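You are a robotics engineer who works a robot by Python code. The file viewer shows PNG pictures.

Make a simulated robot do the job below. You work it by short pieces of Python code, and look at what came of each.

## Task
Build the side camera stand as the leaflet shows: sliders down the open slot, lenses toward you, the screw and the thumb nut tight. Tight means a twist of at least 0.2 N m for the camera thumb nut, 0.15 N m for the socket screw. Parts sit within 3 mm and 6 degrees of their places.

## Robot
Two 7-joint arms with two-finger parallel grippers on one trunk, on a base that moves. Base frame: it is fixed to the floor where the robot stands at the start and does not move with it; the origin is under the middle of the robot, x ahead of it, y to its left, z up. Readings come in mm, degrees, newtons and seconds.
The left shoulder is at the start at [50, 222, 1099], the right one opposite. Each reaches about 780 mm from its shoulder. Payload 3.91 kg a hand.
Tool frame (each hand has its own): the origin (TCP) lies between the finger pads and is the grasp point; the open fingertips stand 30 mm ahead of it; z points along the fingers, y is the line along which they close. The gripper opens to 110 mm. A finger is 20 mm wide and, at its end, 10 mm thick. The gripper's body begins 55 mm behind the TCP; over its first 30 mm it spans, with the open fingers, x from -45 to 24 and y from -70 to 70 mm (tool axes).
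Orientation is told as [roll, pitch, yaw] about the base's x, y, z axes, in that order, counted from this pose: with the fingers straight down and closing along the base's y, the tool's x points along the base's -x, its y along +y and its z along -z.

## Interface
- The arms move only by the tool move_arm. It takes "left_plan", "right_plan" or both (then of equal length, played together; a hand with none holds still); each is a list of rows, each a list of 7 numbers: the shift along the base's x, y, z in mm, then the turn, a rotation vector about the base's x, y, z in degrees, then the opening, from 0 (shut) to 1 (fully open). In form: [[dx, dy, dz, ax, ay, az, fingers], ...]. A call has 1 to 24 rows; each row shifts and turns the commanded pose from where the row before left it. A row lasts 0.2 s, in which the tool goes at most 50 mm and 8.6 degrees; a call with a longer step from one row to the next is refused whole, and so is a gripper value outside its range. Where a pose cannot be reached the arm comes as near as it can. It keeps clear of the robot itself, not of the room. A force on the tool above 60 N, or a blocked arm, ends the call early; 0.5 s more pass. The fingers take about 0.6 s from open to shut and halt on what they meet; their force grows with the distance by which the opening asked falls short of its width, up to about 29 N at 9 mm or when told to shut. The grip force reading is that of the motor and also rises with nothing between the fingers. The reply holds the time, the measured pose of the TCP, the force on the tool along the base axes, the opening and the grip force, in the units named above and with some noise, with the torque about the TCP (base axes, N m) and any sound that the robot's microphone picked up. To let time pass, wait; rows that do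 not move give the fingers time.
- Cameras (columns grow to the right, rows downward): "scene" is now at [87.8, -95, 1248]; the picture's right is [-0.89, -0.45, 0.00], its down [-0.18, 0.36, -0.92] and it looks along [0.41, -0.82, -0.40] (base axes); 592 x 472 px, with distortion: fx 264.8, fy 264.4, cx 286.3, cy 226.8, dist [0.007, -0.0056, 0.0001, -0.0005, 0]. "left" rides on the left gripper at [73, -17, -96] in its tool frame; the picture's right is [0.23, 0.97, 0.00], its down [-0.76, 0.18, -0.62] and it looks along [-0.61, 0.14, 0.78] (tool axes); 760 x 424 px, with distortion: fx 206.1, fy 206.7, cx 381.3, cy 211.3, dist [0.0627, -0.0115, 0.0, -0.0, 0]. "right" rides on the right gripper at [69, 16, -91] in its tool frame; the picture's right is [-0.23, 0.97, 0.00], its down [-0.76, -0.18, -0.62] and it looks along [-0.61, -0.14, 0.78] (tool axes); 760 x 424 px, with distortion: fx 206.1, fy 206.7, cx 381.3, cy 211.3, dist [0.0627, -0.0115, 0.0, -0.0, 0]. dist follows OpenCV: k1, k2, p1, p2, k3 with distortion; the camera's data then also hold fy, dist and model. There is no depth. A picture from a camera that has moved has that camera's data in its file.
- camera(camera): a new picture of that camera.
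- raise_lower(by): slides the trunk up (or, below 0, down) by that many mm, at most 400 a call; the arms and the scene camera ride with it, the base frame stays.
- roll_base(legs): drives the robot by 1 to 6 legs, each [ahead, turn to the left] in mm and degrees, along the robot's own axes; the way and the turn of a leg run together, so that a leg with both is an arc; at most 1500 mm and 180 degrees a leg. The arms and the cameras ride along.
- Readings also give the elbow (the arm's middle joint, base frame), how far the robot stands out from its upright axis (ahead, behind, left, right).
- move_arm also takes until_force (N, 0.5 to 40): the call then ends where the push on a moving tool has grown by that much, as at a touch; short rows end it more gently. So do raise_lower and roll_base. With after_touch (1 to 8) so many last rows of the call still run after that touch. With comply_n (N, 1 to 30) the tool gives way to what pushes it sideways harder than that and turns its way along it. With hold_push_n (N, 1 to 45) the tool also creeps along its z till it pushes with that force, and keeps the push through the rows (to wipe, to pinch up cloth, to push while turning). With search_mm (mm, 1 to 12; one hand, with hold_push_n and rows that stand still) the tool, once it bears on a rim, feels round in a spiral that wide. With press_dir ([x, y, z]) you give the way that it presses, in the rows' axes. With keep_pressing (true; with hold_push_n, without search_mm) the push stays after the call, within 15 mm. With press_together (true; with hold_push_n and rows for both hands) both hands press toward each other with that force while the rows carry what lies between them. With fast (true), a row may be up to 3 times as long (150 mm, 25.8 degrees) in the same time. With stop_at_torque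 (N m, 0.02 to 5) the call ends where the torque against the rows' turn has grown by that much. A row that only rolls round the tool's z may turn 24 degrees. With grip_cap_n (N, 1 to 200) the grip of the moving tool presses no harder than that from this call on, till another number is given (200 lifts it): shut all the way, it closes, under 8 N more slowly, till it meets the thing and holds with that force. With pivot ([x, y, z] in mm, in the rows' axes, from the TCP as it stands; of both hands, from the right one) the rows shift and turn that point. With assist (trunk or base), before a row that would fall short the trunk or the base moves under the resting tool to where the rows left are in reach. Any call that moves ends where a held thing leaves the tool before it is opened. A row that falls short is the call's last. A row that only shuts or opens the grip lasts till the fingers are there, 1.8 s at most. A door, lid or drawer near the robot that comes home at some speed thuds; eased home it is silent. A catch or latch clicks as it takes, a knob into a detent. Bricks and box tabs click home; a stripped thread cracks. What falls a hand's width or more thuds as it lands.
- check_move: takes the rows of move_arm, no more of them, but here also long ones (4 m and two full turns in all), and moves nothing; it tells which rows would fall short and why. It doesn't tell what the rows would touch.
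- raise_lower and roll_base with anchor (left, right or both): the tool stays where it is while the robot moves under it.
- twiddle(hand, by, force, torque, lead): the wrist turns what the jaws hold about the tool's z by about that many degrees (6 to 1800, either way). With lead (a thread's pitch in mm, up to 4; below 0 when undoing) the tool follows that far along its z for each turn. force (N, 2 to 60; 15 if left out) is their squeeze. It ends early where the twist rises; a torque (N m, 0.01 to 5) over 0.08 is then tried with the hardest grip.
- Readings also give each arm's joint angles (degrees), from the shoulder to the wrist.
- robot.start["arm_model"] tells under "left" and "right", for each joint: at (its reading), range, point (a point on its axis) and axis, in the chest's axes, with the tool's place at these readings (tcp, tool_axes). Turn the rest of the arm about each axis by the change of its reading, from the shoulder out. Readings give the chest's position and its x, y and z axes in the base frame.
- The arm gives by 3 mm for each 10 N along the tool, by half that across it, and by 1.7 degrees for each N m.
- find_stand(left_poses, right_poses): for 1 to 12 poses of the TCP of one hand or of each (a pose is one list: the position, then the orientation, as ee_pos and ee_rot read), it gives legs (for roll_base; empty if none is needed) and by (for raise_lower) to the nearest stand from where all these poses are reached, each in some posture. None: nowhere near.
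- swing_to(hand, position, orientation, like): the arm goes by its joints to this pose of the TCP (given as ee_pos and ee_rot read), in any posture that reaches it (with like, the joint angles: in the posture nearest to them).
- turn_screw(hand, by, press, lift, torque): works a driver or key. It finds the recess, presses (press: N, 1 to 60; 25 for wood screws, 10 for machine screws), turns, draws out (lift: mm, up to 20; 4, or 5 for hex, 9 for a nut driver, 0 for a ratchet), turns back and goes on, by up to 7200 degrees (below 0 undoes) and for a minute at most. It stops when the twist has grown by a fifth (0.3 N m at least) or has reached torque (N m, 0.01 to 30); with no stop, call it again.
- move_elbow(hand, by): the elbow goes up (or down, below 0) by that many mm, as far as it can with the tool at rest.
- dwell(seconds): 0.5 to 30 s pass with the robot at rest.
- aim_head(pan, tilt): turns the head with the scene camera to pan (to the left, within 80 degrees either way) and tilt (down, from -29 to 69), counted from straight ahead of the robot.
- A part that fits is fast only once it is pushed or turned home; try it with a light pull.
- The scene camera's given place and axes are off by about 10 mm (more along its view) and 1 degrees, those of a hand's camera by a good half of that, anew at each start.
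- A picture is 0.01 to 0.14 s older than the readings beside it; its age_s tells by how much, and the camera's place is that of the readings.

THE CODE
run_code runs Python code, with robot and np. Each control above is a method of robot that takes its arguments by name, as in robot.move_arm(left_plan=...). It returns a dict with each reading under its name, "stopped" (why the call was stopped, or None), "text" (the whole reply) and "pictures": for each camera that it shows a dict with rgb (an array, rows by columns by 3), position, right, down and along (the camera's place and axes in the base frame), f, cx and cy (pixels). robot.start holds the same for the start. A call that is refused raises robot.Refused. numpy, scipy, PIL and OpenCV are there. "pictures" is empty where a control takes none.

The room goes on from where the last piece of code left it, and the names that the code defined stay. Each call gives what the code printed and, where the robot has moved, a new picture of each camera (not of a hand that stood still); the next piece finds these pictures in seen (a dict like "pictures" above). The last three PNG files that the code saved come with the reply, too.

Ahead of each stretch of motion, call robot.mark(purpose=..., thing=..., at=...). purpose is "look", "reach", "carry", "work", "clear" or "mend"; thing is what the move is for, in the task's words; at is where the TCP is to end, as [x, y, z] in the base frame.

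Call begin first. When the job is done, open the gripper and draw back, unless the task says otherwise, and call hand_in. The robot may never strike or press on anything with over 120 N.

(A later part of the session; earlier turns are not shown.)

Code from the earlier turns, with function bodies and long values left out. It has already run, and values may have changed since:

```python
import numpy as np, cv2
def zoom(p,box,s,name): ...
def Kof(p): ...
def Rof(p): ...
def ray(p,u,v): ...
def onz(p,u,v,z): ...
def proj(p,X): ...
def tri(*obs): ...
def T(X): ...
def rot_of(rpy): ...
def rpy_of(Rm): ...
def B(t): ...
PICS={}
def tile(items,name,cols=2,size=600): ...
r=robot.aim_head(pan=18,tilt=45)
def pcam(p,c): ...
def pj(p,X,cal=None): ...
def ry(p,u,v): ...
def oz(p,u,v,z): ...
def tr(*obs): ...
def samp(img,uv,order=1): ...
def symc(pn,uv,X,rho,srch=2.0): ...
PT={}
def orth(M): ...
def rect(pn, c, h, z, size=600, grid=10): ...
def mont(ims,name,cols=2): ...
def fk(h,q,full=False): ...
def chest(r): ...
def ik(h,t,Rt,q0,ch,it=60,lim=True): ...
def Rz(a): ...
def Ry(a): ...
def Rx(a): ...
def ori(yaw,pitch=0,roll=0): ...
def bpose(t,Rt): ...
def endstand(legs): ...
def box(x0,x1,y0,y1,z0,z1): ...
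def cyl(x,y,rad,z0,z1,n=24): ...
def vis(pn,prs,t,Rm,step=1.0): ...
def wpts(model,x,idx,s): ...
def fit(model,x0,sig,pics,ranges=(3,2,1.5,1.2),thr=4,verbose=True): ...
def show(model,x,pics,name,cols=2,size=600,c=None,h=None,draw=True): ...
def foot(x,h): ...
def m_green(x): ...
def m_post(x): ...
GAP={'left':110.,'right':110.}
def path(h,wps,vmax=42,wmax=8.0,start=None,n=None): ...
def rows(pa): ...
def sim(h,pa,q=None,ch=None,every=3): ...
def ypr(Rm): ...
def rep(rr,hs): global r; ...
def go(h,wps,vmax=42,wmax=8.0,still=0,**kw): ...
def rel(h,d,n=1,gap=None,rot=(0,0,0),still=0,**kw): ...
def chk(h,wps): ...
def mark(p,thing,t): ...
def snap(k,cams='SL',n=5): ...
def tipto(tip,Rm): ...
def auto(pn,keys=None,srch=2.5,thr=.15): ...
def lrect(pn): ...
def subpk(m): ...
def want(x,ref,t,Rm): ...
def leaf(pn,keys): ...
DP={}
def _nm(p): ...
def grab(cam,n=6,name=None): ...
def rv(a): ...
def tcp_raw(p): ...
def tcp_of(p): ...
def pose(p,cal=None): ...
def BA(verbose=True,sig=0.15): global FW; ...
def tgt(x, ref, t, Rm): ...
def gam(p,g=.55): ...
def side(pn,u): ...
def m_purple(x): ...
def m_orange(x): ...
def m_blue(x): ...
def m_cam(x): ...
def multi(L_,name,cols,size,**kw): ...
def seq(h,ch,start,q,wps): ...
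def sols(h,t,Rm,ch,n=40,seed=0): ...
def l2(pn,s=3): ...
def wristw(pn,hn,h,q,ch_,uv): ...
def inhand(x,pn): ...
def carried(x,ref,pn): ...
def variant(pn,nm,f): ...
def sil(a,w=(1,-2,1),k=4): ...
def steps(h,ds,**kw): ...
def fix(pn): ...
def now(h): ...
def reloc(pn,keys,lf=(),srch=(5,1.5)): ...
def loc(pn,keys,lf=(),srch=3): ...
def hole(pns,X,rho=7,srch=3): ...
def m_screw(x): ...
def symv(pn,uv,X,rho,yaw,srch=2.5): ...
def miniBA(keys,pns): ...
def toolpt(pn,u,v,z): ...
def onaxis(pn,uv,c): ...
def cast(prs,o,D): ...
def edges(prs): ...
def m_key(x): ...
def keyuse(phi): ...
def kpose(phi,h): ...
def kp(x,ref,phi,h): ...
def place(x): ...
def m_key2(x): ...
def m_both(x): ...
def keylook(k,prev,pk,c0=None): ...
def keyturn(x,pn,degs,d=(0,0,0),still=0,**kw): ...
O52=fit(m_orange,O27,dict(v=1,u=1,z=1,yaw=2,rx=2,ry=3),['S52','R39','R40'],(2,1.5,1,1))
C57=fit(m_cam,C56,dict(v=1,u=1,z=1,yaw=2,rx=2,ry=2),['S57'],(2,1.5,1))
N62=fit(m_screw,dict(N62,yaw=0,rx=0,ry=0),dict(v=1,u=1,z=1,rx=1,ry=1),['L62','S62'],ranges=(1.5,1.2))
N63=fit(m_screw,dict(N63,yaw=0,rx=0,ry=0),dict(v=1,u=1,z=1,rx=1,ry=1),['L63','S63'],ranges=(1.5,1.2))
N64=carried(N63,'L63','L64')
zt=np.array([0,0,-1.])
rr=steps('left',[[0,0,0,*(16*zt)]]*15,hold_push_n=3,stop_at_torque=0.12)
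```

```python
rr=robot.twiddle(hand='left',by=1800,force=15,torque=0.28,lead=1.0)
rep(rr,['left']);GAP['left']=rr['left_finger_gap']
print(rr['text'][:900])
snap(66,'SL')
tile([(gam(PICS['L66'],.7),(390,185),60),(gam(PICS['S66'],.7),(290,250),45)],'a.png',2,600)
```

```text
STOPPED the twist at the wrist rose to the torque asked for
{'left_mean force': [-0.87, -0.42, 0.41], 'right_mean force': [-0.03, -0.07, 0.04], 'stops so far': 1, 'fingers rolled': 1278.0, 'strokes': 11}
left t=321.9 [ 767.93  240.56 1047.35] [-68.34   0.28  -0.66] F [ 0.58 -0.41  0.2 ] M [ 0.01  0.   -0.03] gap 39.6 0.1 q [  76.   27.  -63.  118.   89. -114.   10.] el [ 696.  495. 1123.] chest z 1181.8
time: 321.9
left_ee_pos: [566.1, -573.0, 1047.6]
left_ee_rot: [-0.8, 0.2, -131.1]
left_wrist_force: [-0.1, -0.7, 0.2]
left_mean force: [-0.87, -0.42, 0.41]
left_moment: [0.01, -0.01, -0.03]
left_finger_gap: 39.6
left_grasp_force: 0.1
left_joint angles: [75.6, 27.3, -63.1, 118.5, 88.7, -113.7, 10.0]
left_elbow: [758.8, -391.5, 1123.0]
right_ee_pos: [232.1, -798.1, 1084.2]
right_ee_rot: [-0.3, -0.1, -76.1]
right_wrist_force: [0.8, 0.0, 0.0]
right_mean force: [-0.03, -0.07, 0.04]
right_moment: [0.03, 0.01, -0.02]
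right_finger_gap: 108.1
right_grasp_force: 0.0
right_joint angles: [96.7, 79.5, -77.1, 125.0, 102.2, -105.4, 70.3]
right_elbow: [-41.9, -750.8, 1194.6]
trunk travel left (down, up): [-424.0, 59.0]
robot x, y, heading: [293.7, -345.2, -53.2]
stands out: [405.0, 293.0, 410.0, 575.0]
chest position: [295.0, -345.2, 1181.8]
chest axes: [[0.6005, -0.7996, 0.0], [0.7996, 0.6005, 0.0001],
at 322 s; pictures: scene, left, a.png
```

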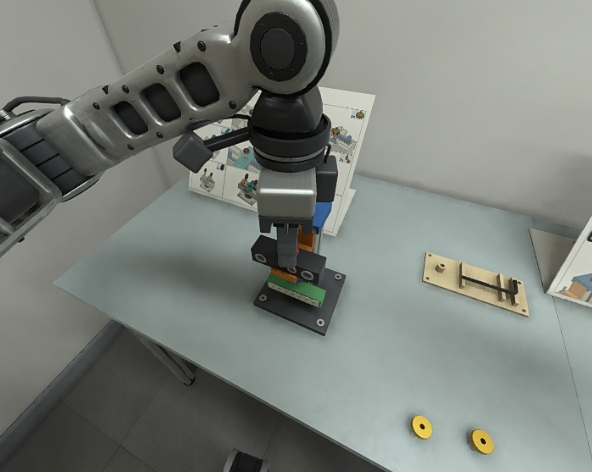

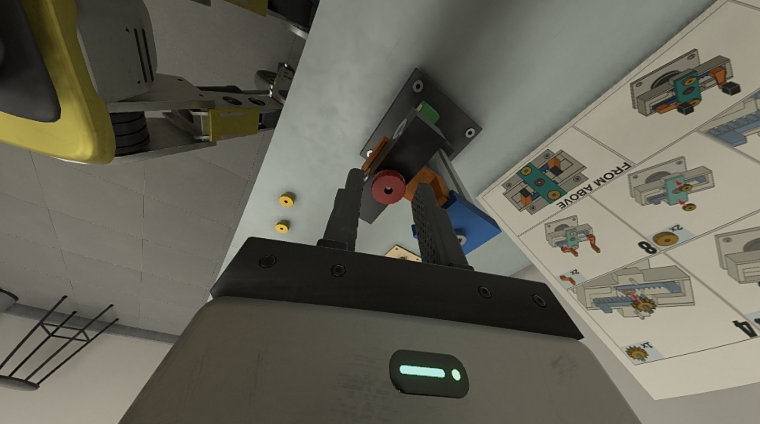

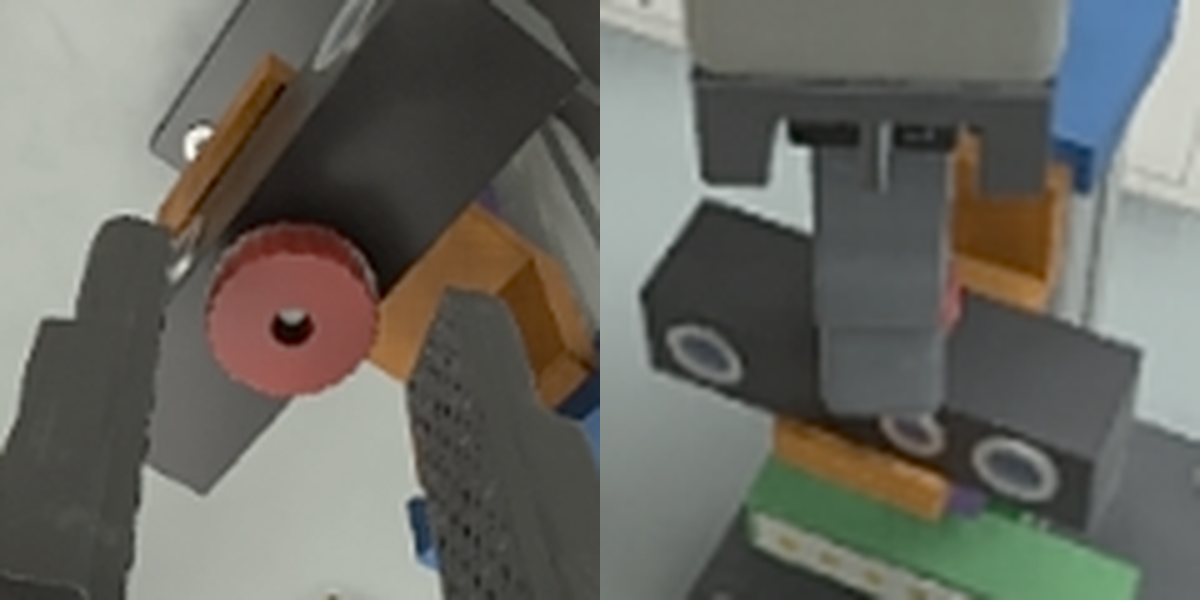

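```python
print(rr['text'][900:])
reloc('L66',['ps1','ps2','ps3','ps4','yn1','yn2'],['lfa','lf9','lfb','lf8'])
loc('S66',['ps1','ps2','ps3','yn1','yn2'],['lf9','lfa'])
print(tcp_of('L66')[0],ypr(tcp_of('L66')[1]))
C66=fit(m_cam,C57,dict(v=1,u=1,z=1,yaw=2),['L66','S66'],ranges=(2,1.5,1.2));print(C57)
N66=fit(m_screw,dict(N64,v=768.7,u=239.5,z=1020.5,yaw=0,rx=0,ry=0),dict(v=.15,u=.15,z=2),['L66'],ranges=(2,1.5,1.2))
show(m_screw,N66,['L66'],'a.png',1,600,c=[768.8,239.6,1015],h=30)
show(m_cam,C66,['L66','S66'],'b.png',2,600)
show(m_orange,O52,['L66','S66'],'c.png',2,600)
```

```text
[-0.0001, -0.0001, 1.0]]
head pan, tilt: [14.9, 45.1]
stops so far: 1
fingers rolled: 1278.0
strokes: 11
stopped: the twist at the wrist rose to the torque asked for
ps1 [-0.3 -0.5] 0.13 | ps4 [-0.3 -0.4] 0.06 | yn1 [-0.1 -0.3] 0.01 | yn2 [-0.2 -0.3] 0.01 | 
lfa [-0.9  0.4] 0.98 | lf9 [-12 -12] 0 | lfb [-0.6  0.7] 0.98 | lf8 [-0.3  0.3] 0.99 | 
L66 DP [ 0.92  0.24 -0.   -0.09  0.03 -0.07] maxres 0.10
ps1 [0.1 0. ] 0.13 | ps4 [-0.1  0. ] 0.06 | yn1 [-0.  0.] 0.01 | yn2 [ 0. -0.] 0.01 | 
lfa [ 0. -0.] 0.99 | lf9 [-12 -12] 0 | lfb [-0.2  0.2] 0.99 | lf8 [-0.1  0. ] 0.99 | 
L66 DP [ 0.9   0.18  0.03 -0.08  0.03 -0.06] maxres 0.09
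ps1 [-0.1 -0.4] 0.04 | ps2 [-0.1 -0.3] 0.04 | ps3 [-0.1 -0.3] 0.1 | yn1 [-0.2 -0.5] 0.01 | yn2 [-0.2 -0.5] 0.01 | 
lf9 [0.4 0.2] 0.89 | lfa [-0.4 -0.5] 0.97 | 
S66 DP [-0.36 -0.61 -0.05  0.03  0.01  0.  ] maxres 0.22
[ 768.83  240.74 1047.38] [-68.4    0.22  -0.72]
{'v': 769.34, 'u': 240.5, 'z': 982.32, 'yaw': 0.3} n 390 rms 0.23
{'v': 768.703972660819, 'u': 239.3513911679512, 'z': 982.1447542596106, 'yaw': 0.41159050170823847, 'd': 13.919267837875132, 'w': 47.24866994767509, 'h': 24.732531224364518, 'ry': -1.2234163236797153, 'rx': 1.2574869490065772}
{'v': 768.73, 'u': 239.78, 'z': 1020.67} n 134 rms 0.34
L66 x0,y0,s 348 147 7.692; 
L66 x0,y0,s 328 91 4.054; S66 x0,y0,s 239 215 6.122; 
L66 x0,y0,s 347 111 5.172; S66 x0,y0,s 263 237 10.714;
at 322 s; pictures: a.png, b.png, c.png
```

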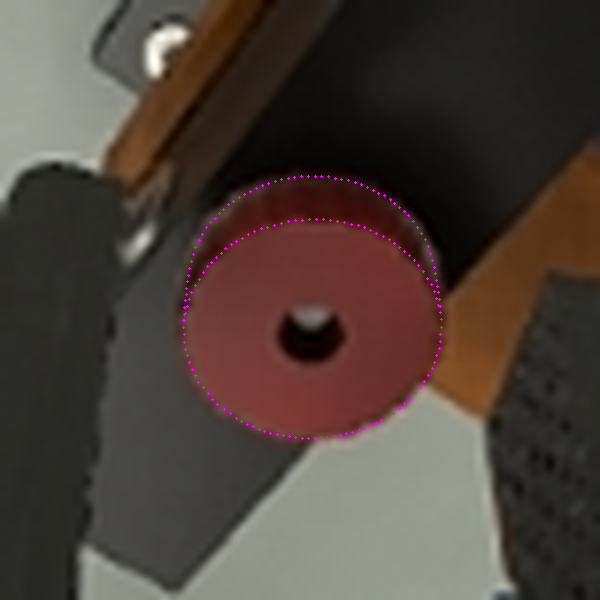

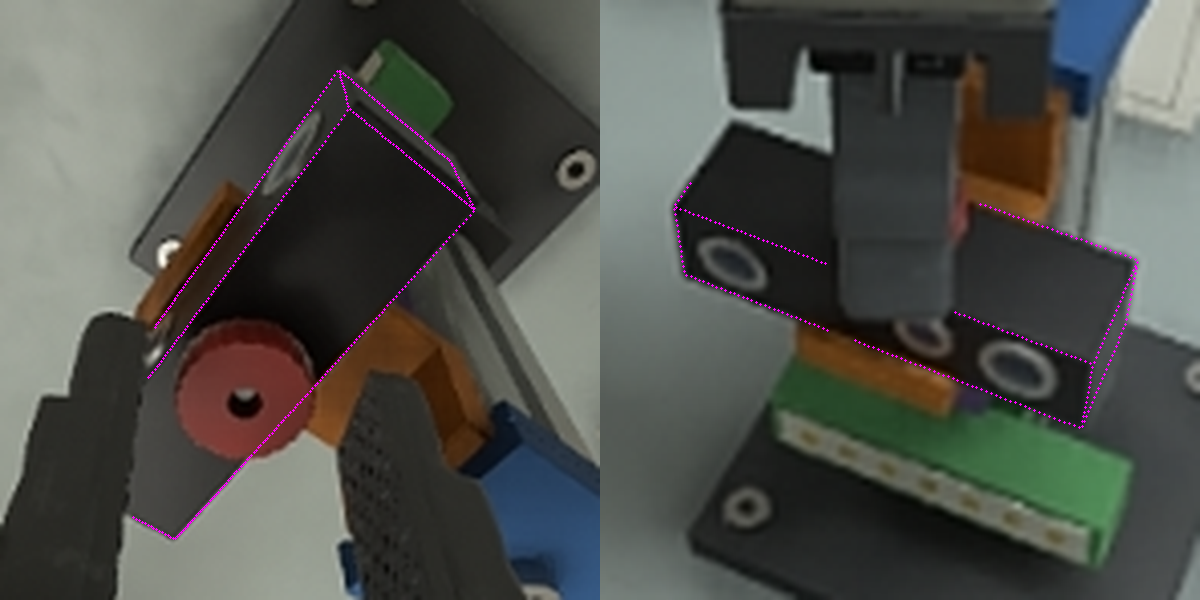

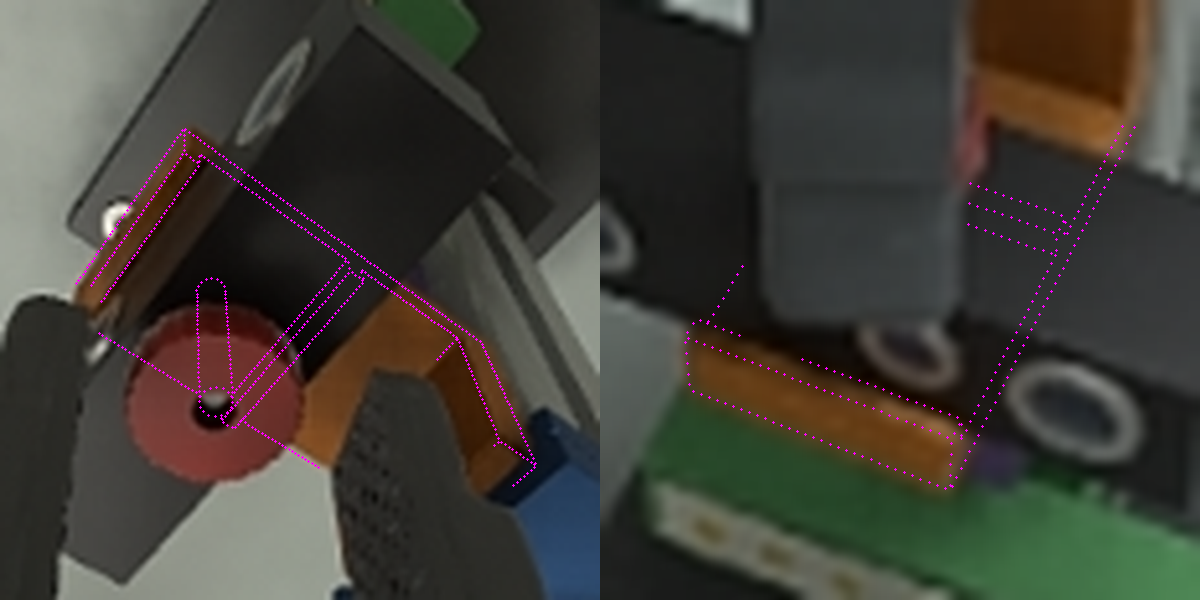

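```python
wps=[([768,241,1078],ori(-68),48),([755,300,1105],ori(-68),80),([725,420,1105],ori(-68),110)]
chk('left',wps)
sim('left',path('left',wps))
c=robot.check_move(left_plan=rows(path('left',wps)))
if 'every row is in reach' in str(c):
    mark('clear','camera thumb nut',wps[-1][0])
    go('left',wps)
    snap(67,'SLR')
    tile([(gam(PICS['L67'],.7),(380,212),210),(gam(PICS['S67'],.7),(298,262),80)],'a.png',2,750)
```

```text
every row is in reach
0 [ 768.  241. 1047.] [  81.   30.  -69.  119.   92. -108.   10.] err 0.1 elbow [ 695.  505. 1149.]
3 [ 755.  298. 1105.] [  96.   42.  -72.  121.  105. -106.    4.] err 0.0 elbow [ 651.  554. 1210.]
6 [ 729.  405. 1105.] [  99.   65.  -75.  125.  107. -106.  -15.] err 0.0 elbow [ 548.  613. 1209.]
7 [ 725.  420. 1105.] [ 100.   68.  -77.  125.  107. -106.  -18.] err 0.0 elbow [ 533.  618. 1209.]
{"left joints allow a turn about the tool's z of": [150.0, -190.0], 'stops so far': 1}
left t=323.8 [ 726.31  419.14 1106.06] [-67.89  -0.15  -0.13] F [0.51 1.2  0.4 ] M [0.02 0.04 0.  ] gap 109.7 0.0 q [  99.   68.  -76.  125.  107. -107.  -18.] el [ 536.  620. 1208.] chest z 1182.3
at 324 s; pictures: scene, left, a.png
```

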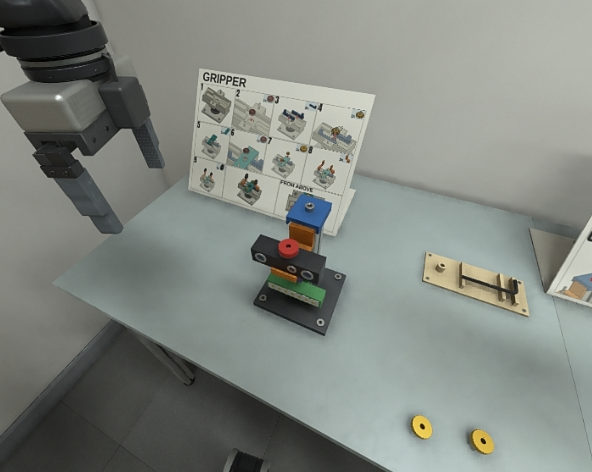

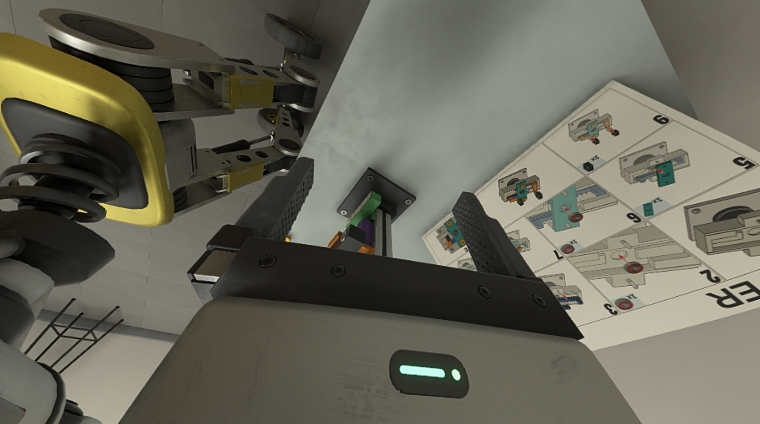

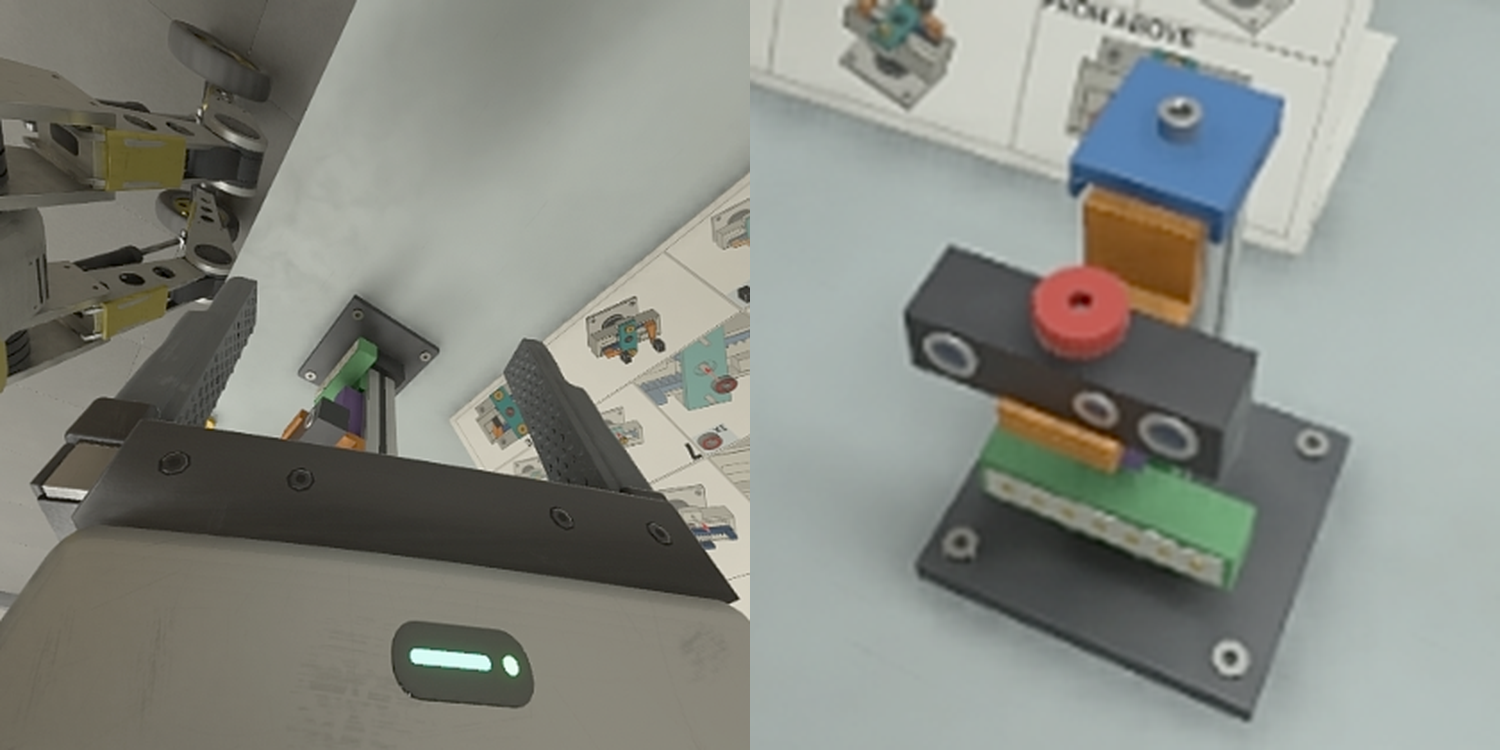

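```python
loc('S67',['ps1','ps2','ps3','yn1','yn2'],['lf9','lfa','lf1','lf4'])
C67=fit(m_cam,C57,dict(v=1,u=1,yaw=2),['S67'],ranges=(2,1.5,1.2))
N67=fit(m_screw,dict(N66),dict(v=.1,u=1,z=2),['S67'],ranges=(1.5,1.2))
tile([(gam(PICS['R67'],.8),(380,212),380)],'a.png',1,1100)
print([k for k in PICS if k[0]=='S'][:12], [k for k in PICS if k[0]=='R'][:14])
print(r['right_finger_gap'],r['left_finger_gap'])
```

```text
ps1 [-0.1 -0.4] 0.11 | ps2 [-0.1 -0.3] 0.04 | ps3 [-0.1 -0.3] 0.09 | yn1 [-0.2 -0.5] 0.01 | yn2 [-0.2 -0.4] 0.01 | 
lf9 [-0.1 -0.5] 0.99 | lfa [-0.3 -0.5] 0.99 | lf1 [ 0.1 -0.2] 0.99 | lf4 [-0.1 -0.1] 0.99 | 
S67 DP [-0.55 -0.29 -0.17 -0.   -0.02  0.  ] maxres 0.13
{'v': 769.03, 'u': 240.78, 'yaw': 0.77} n 250 rms 0.22
{'v': 768.72, 'u': 239.72, 'z': 1020.05} n 76 rms 0.26
['S1', 'S2', 'S0', 'S3', 'S4', 'S6', 'S7', 'S8', 'S9', 'S10', 'S11', 'S12'] ['R1', 'R0', 'R3', 'R4', 'R5', 'R6', 'R7', 'R8', 'R9', 'R10', 'R11', 'R12', 'R13', 'R14']
108.1 109.7
at 324 s; pictures: a.png
```

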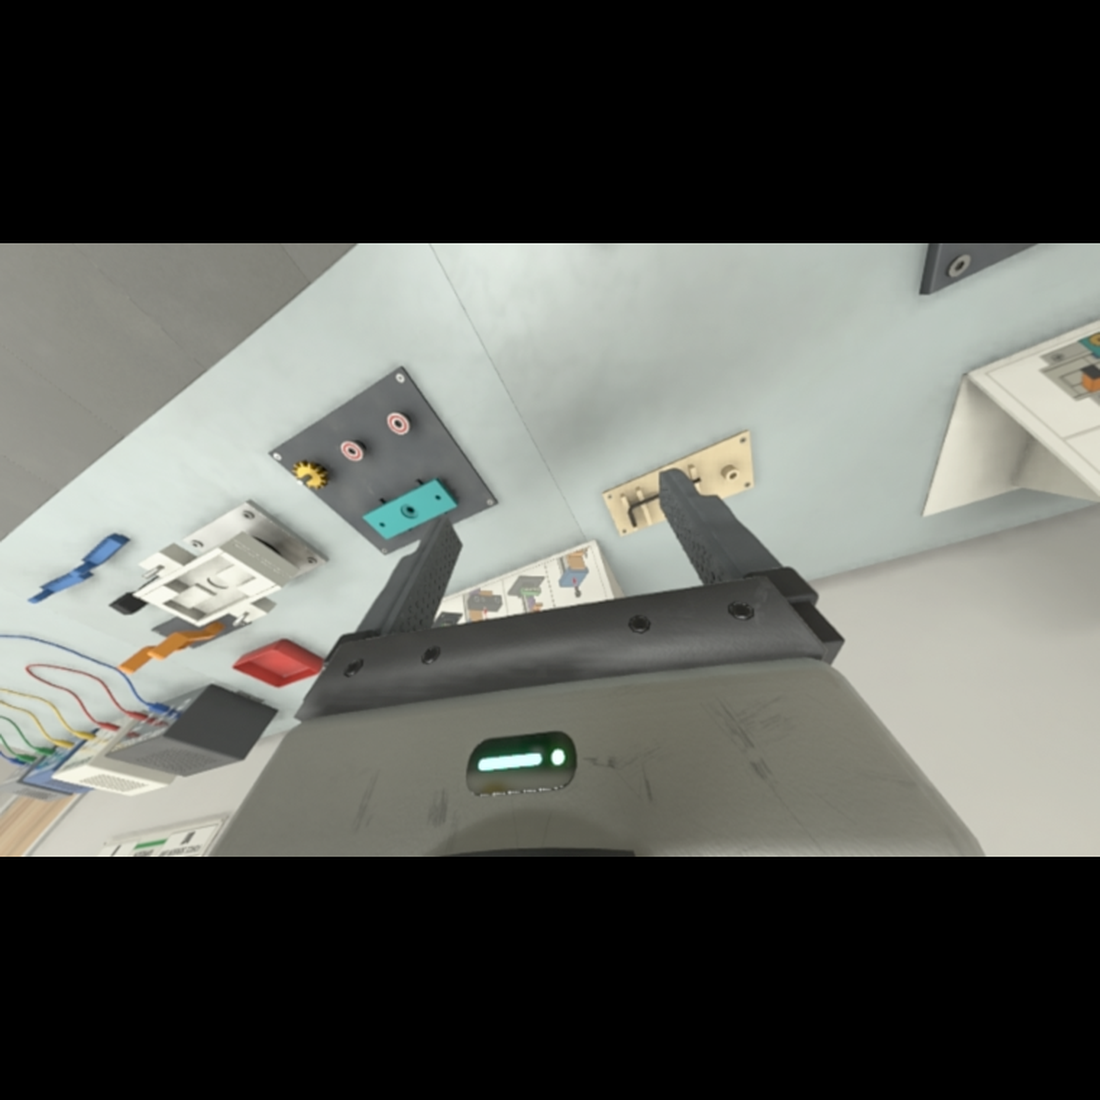

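```python
print({k:np.round(PT[k],1) for k in PT if k[:2] in('ps','ph')}, np.mean([PT[k] for k in ['ps1','ps2','ps3','ps4']],0))
print(O52)
tile([(gam(PICS[k],.9),(296,236),236) for k in ['S2','S3','S4','S6']],'a.png',2,750)
```

```text
{'ps1': array([777.9, 295.3, 836. ]), 'ps2': array([777.7, 183.6, 836. ]), 'ps3': array([879.7, 183.4, 835.8]), 'ps4': array([879.8, 295.1, 836. ]), 'ph': array([ 838.5,  239.2, 1016.7])} [828.77 239.33 835.95]
{'fa': 6.2, 'fb': 10.5, 'fn': 2.75, 'fw': 8.25, 'fw2': 4, 'v': 817.900967985951, 'u': 239.0008963439118, 'z': 974.9049489673764, 'yaw': -0.19188808824952772, 'h': 39.006011254998036, 'pw': 17.84320047287363, 'sw': 17.89892548414017, 'L': 67.49659622189122, 'st': 6.747926048934219, 'r1': 30.695929283596946, 'rh': 4.426721251253909, 'sx': 49.098389791011606, 'sh': 42.28817527600851, 'fz': 1.5, 'ry': 0.41298993705689907, 'rx': -0.49908088411510465}
at 324 s; pictures: a.png
```

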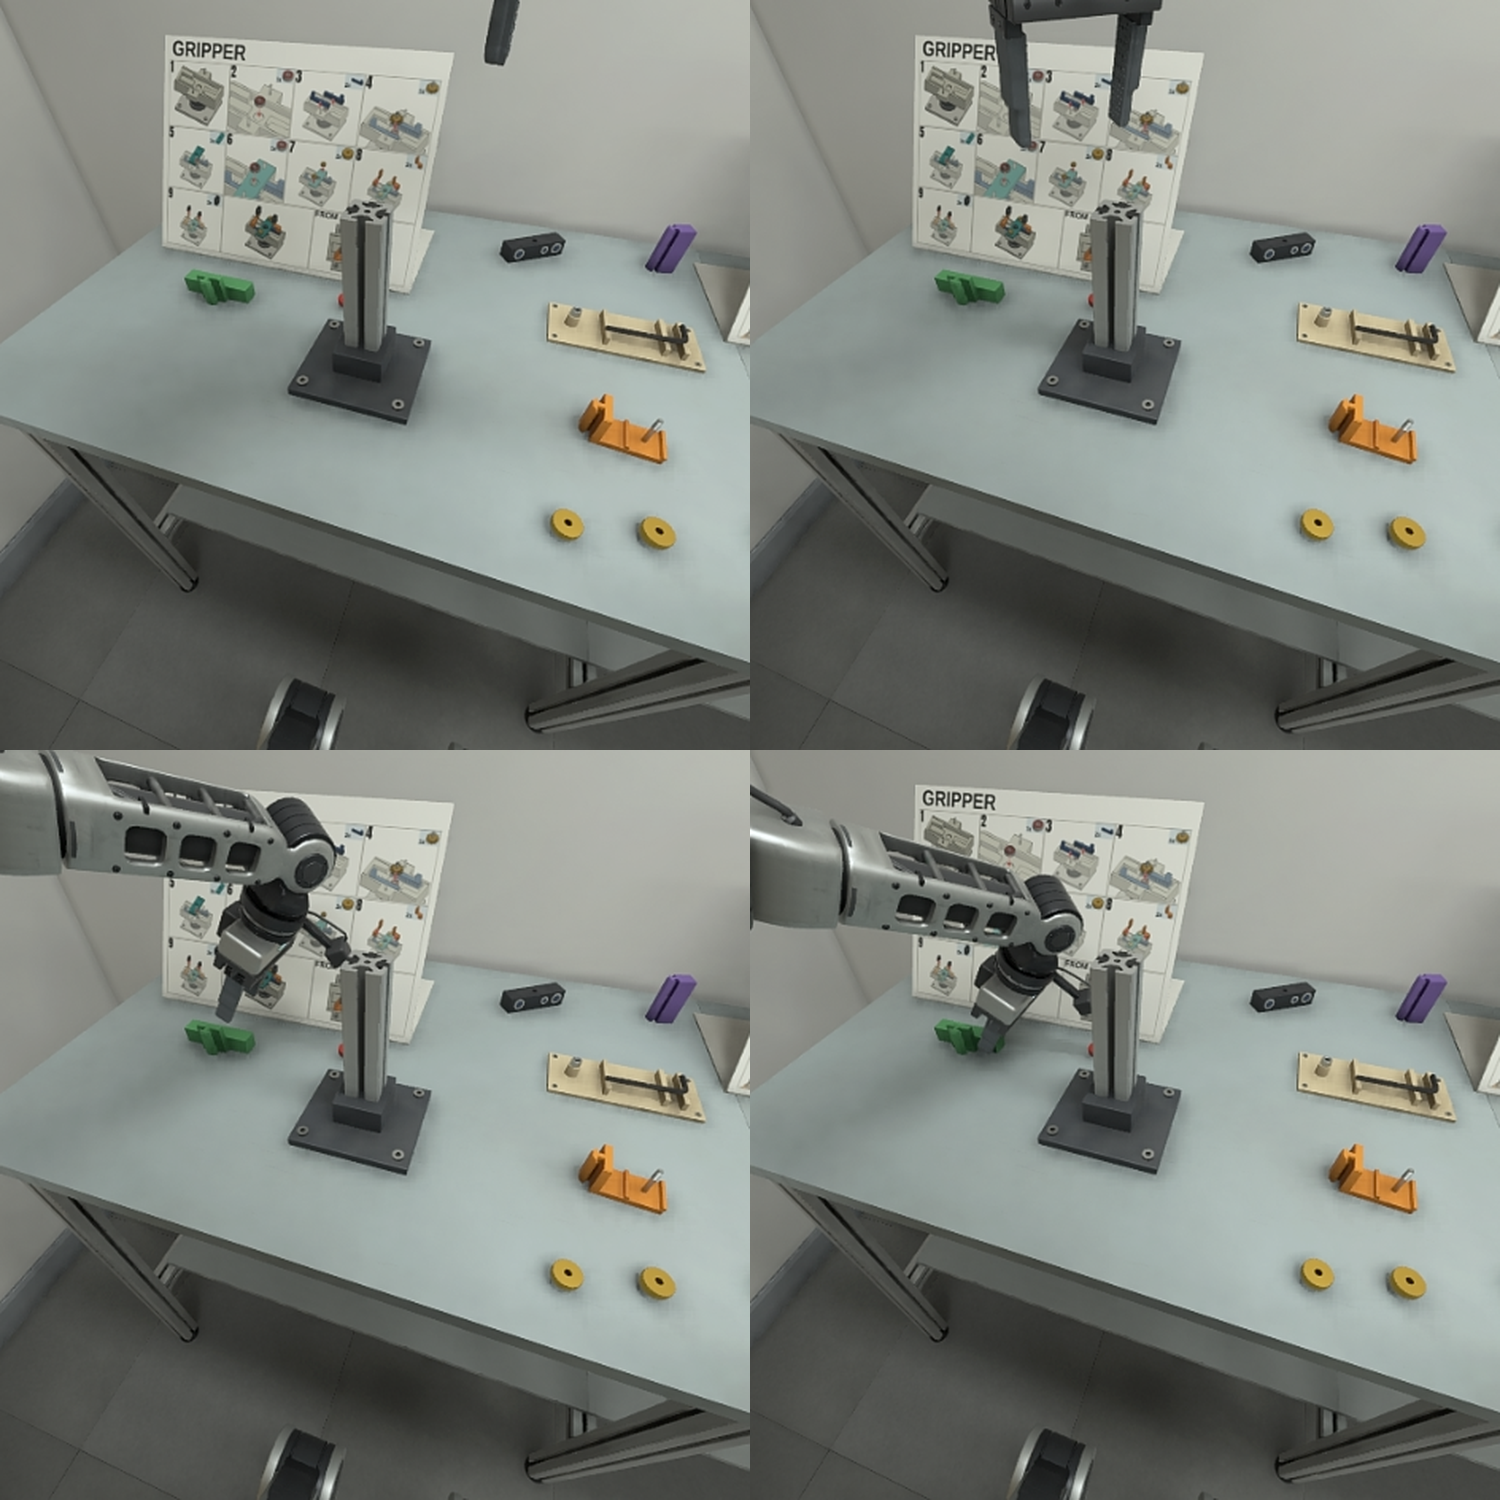

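Request:
hand_in()

```text
Handed in.
```

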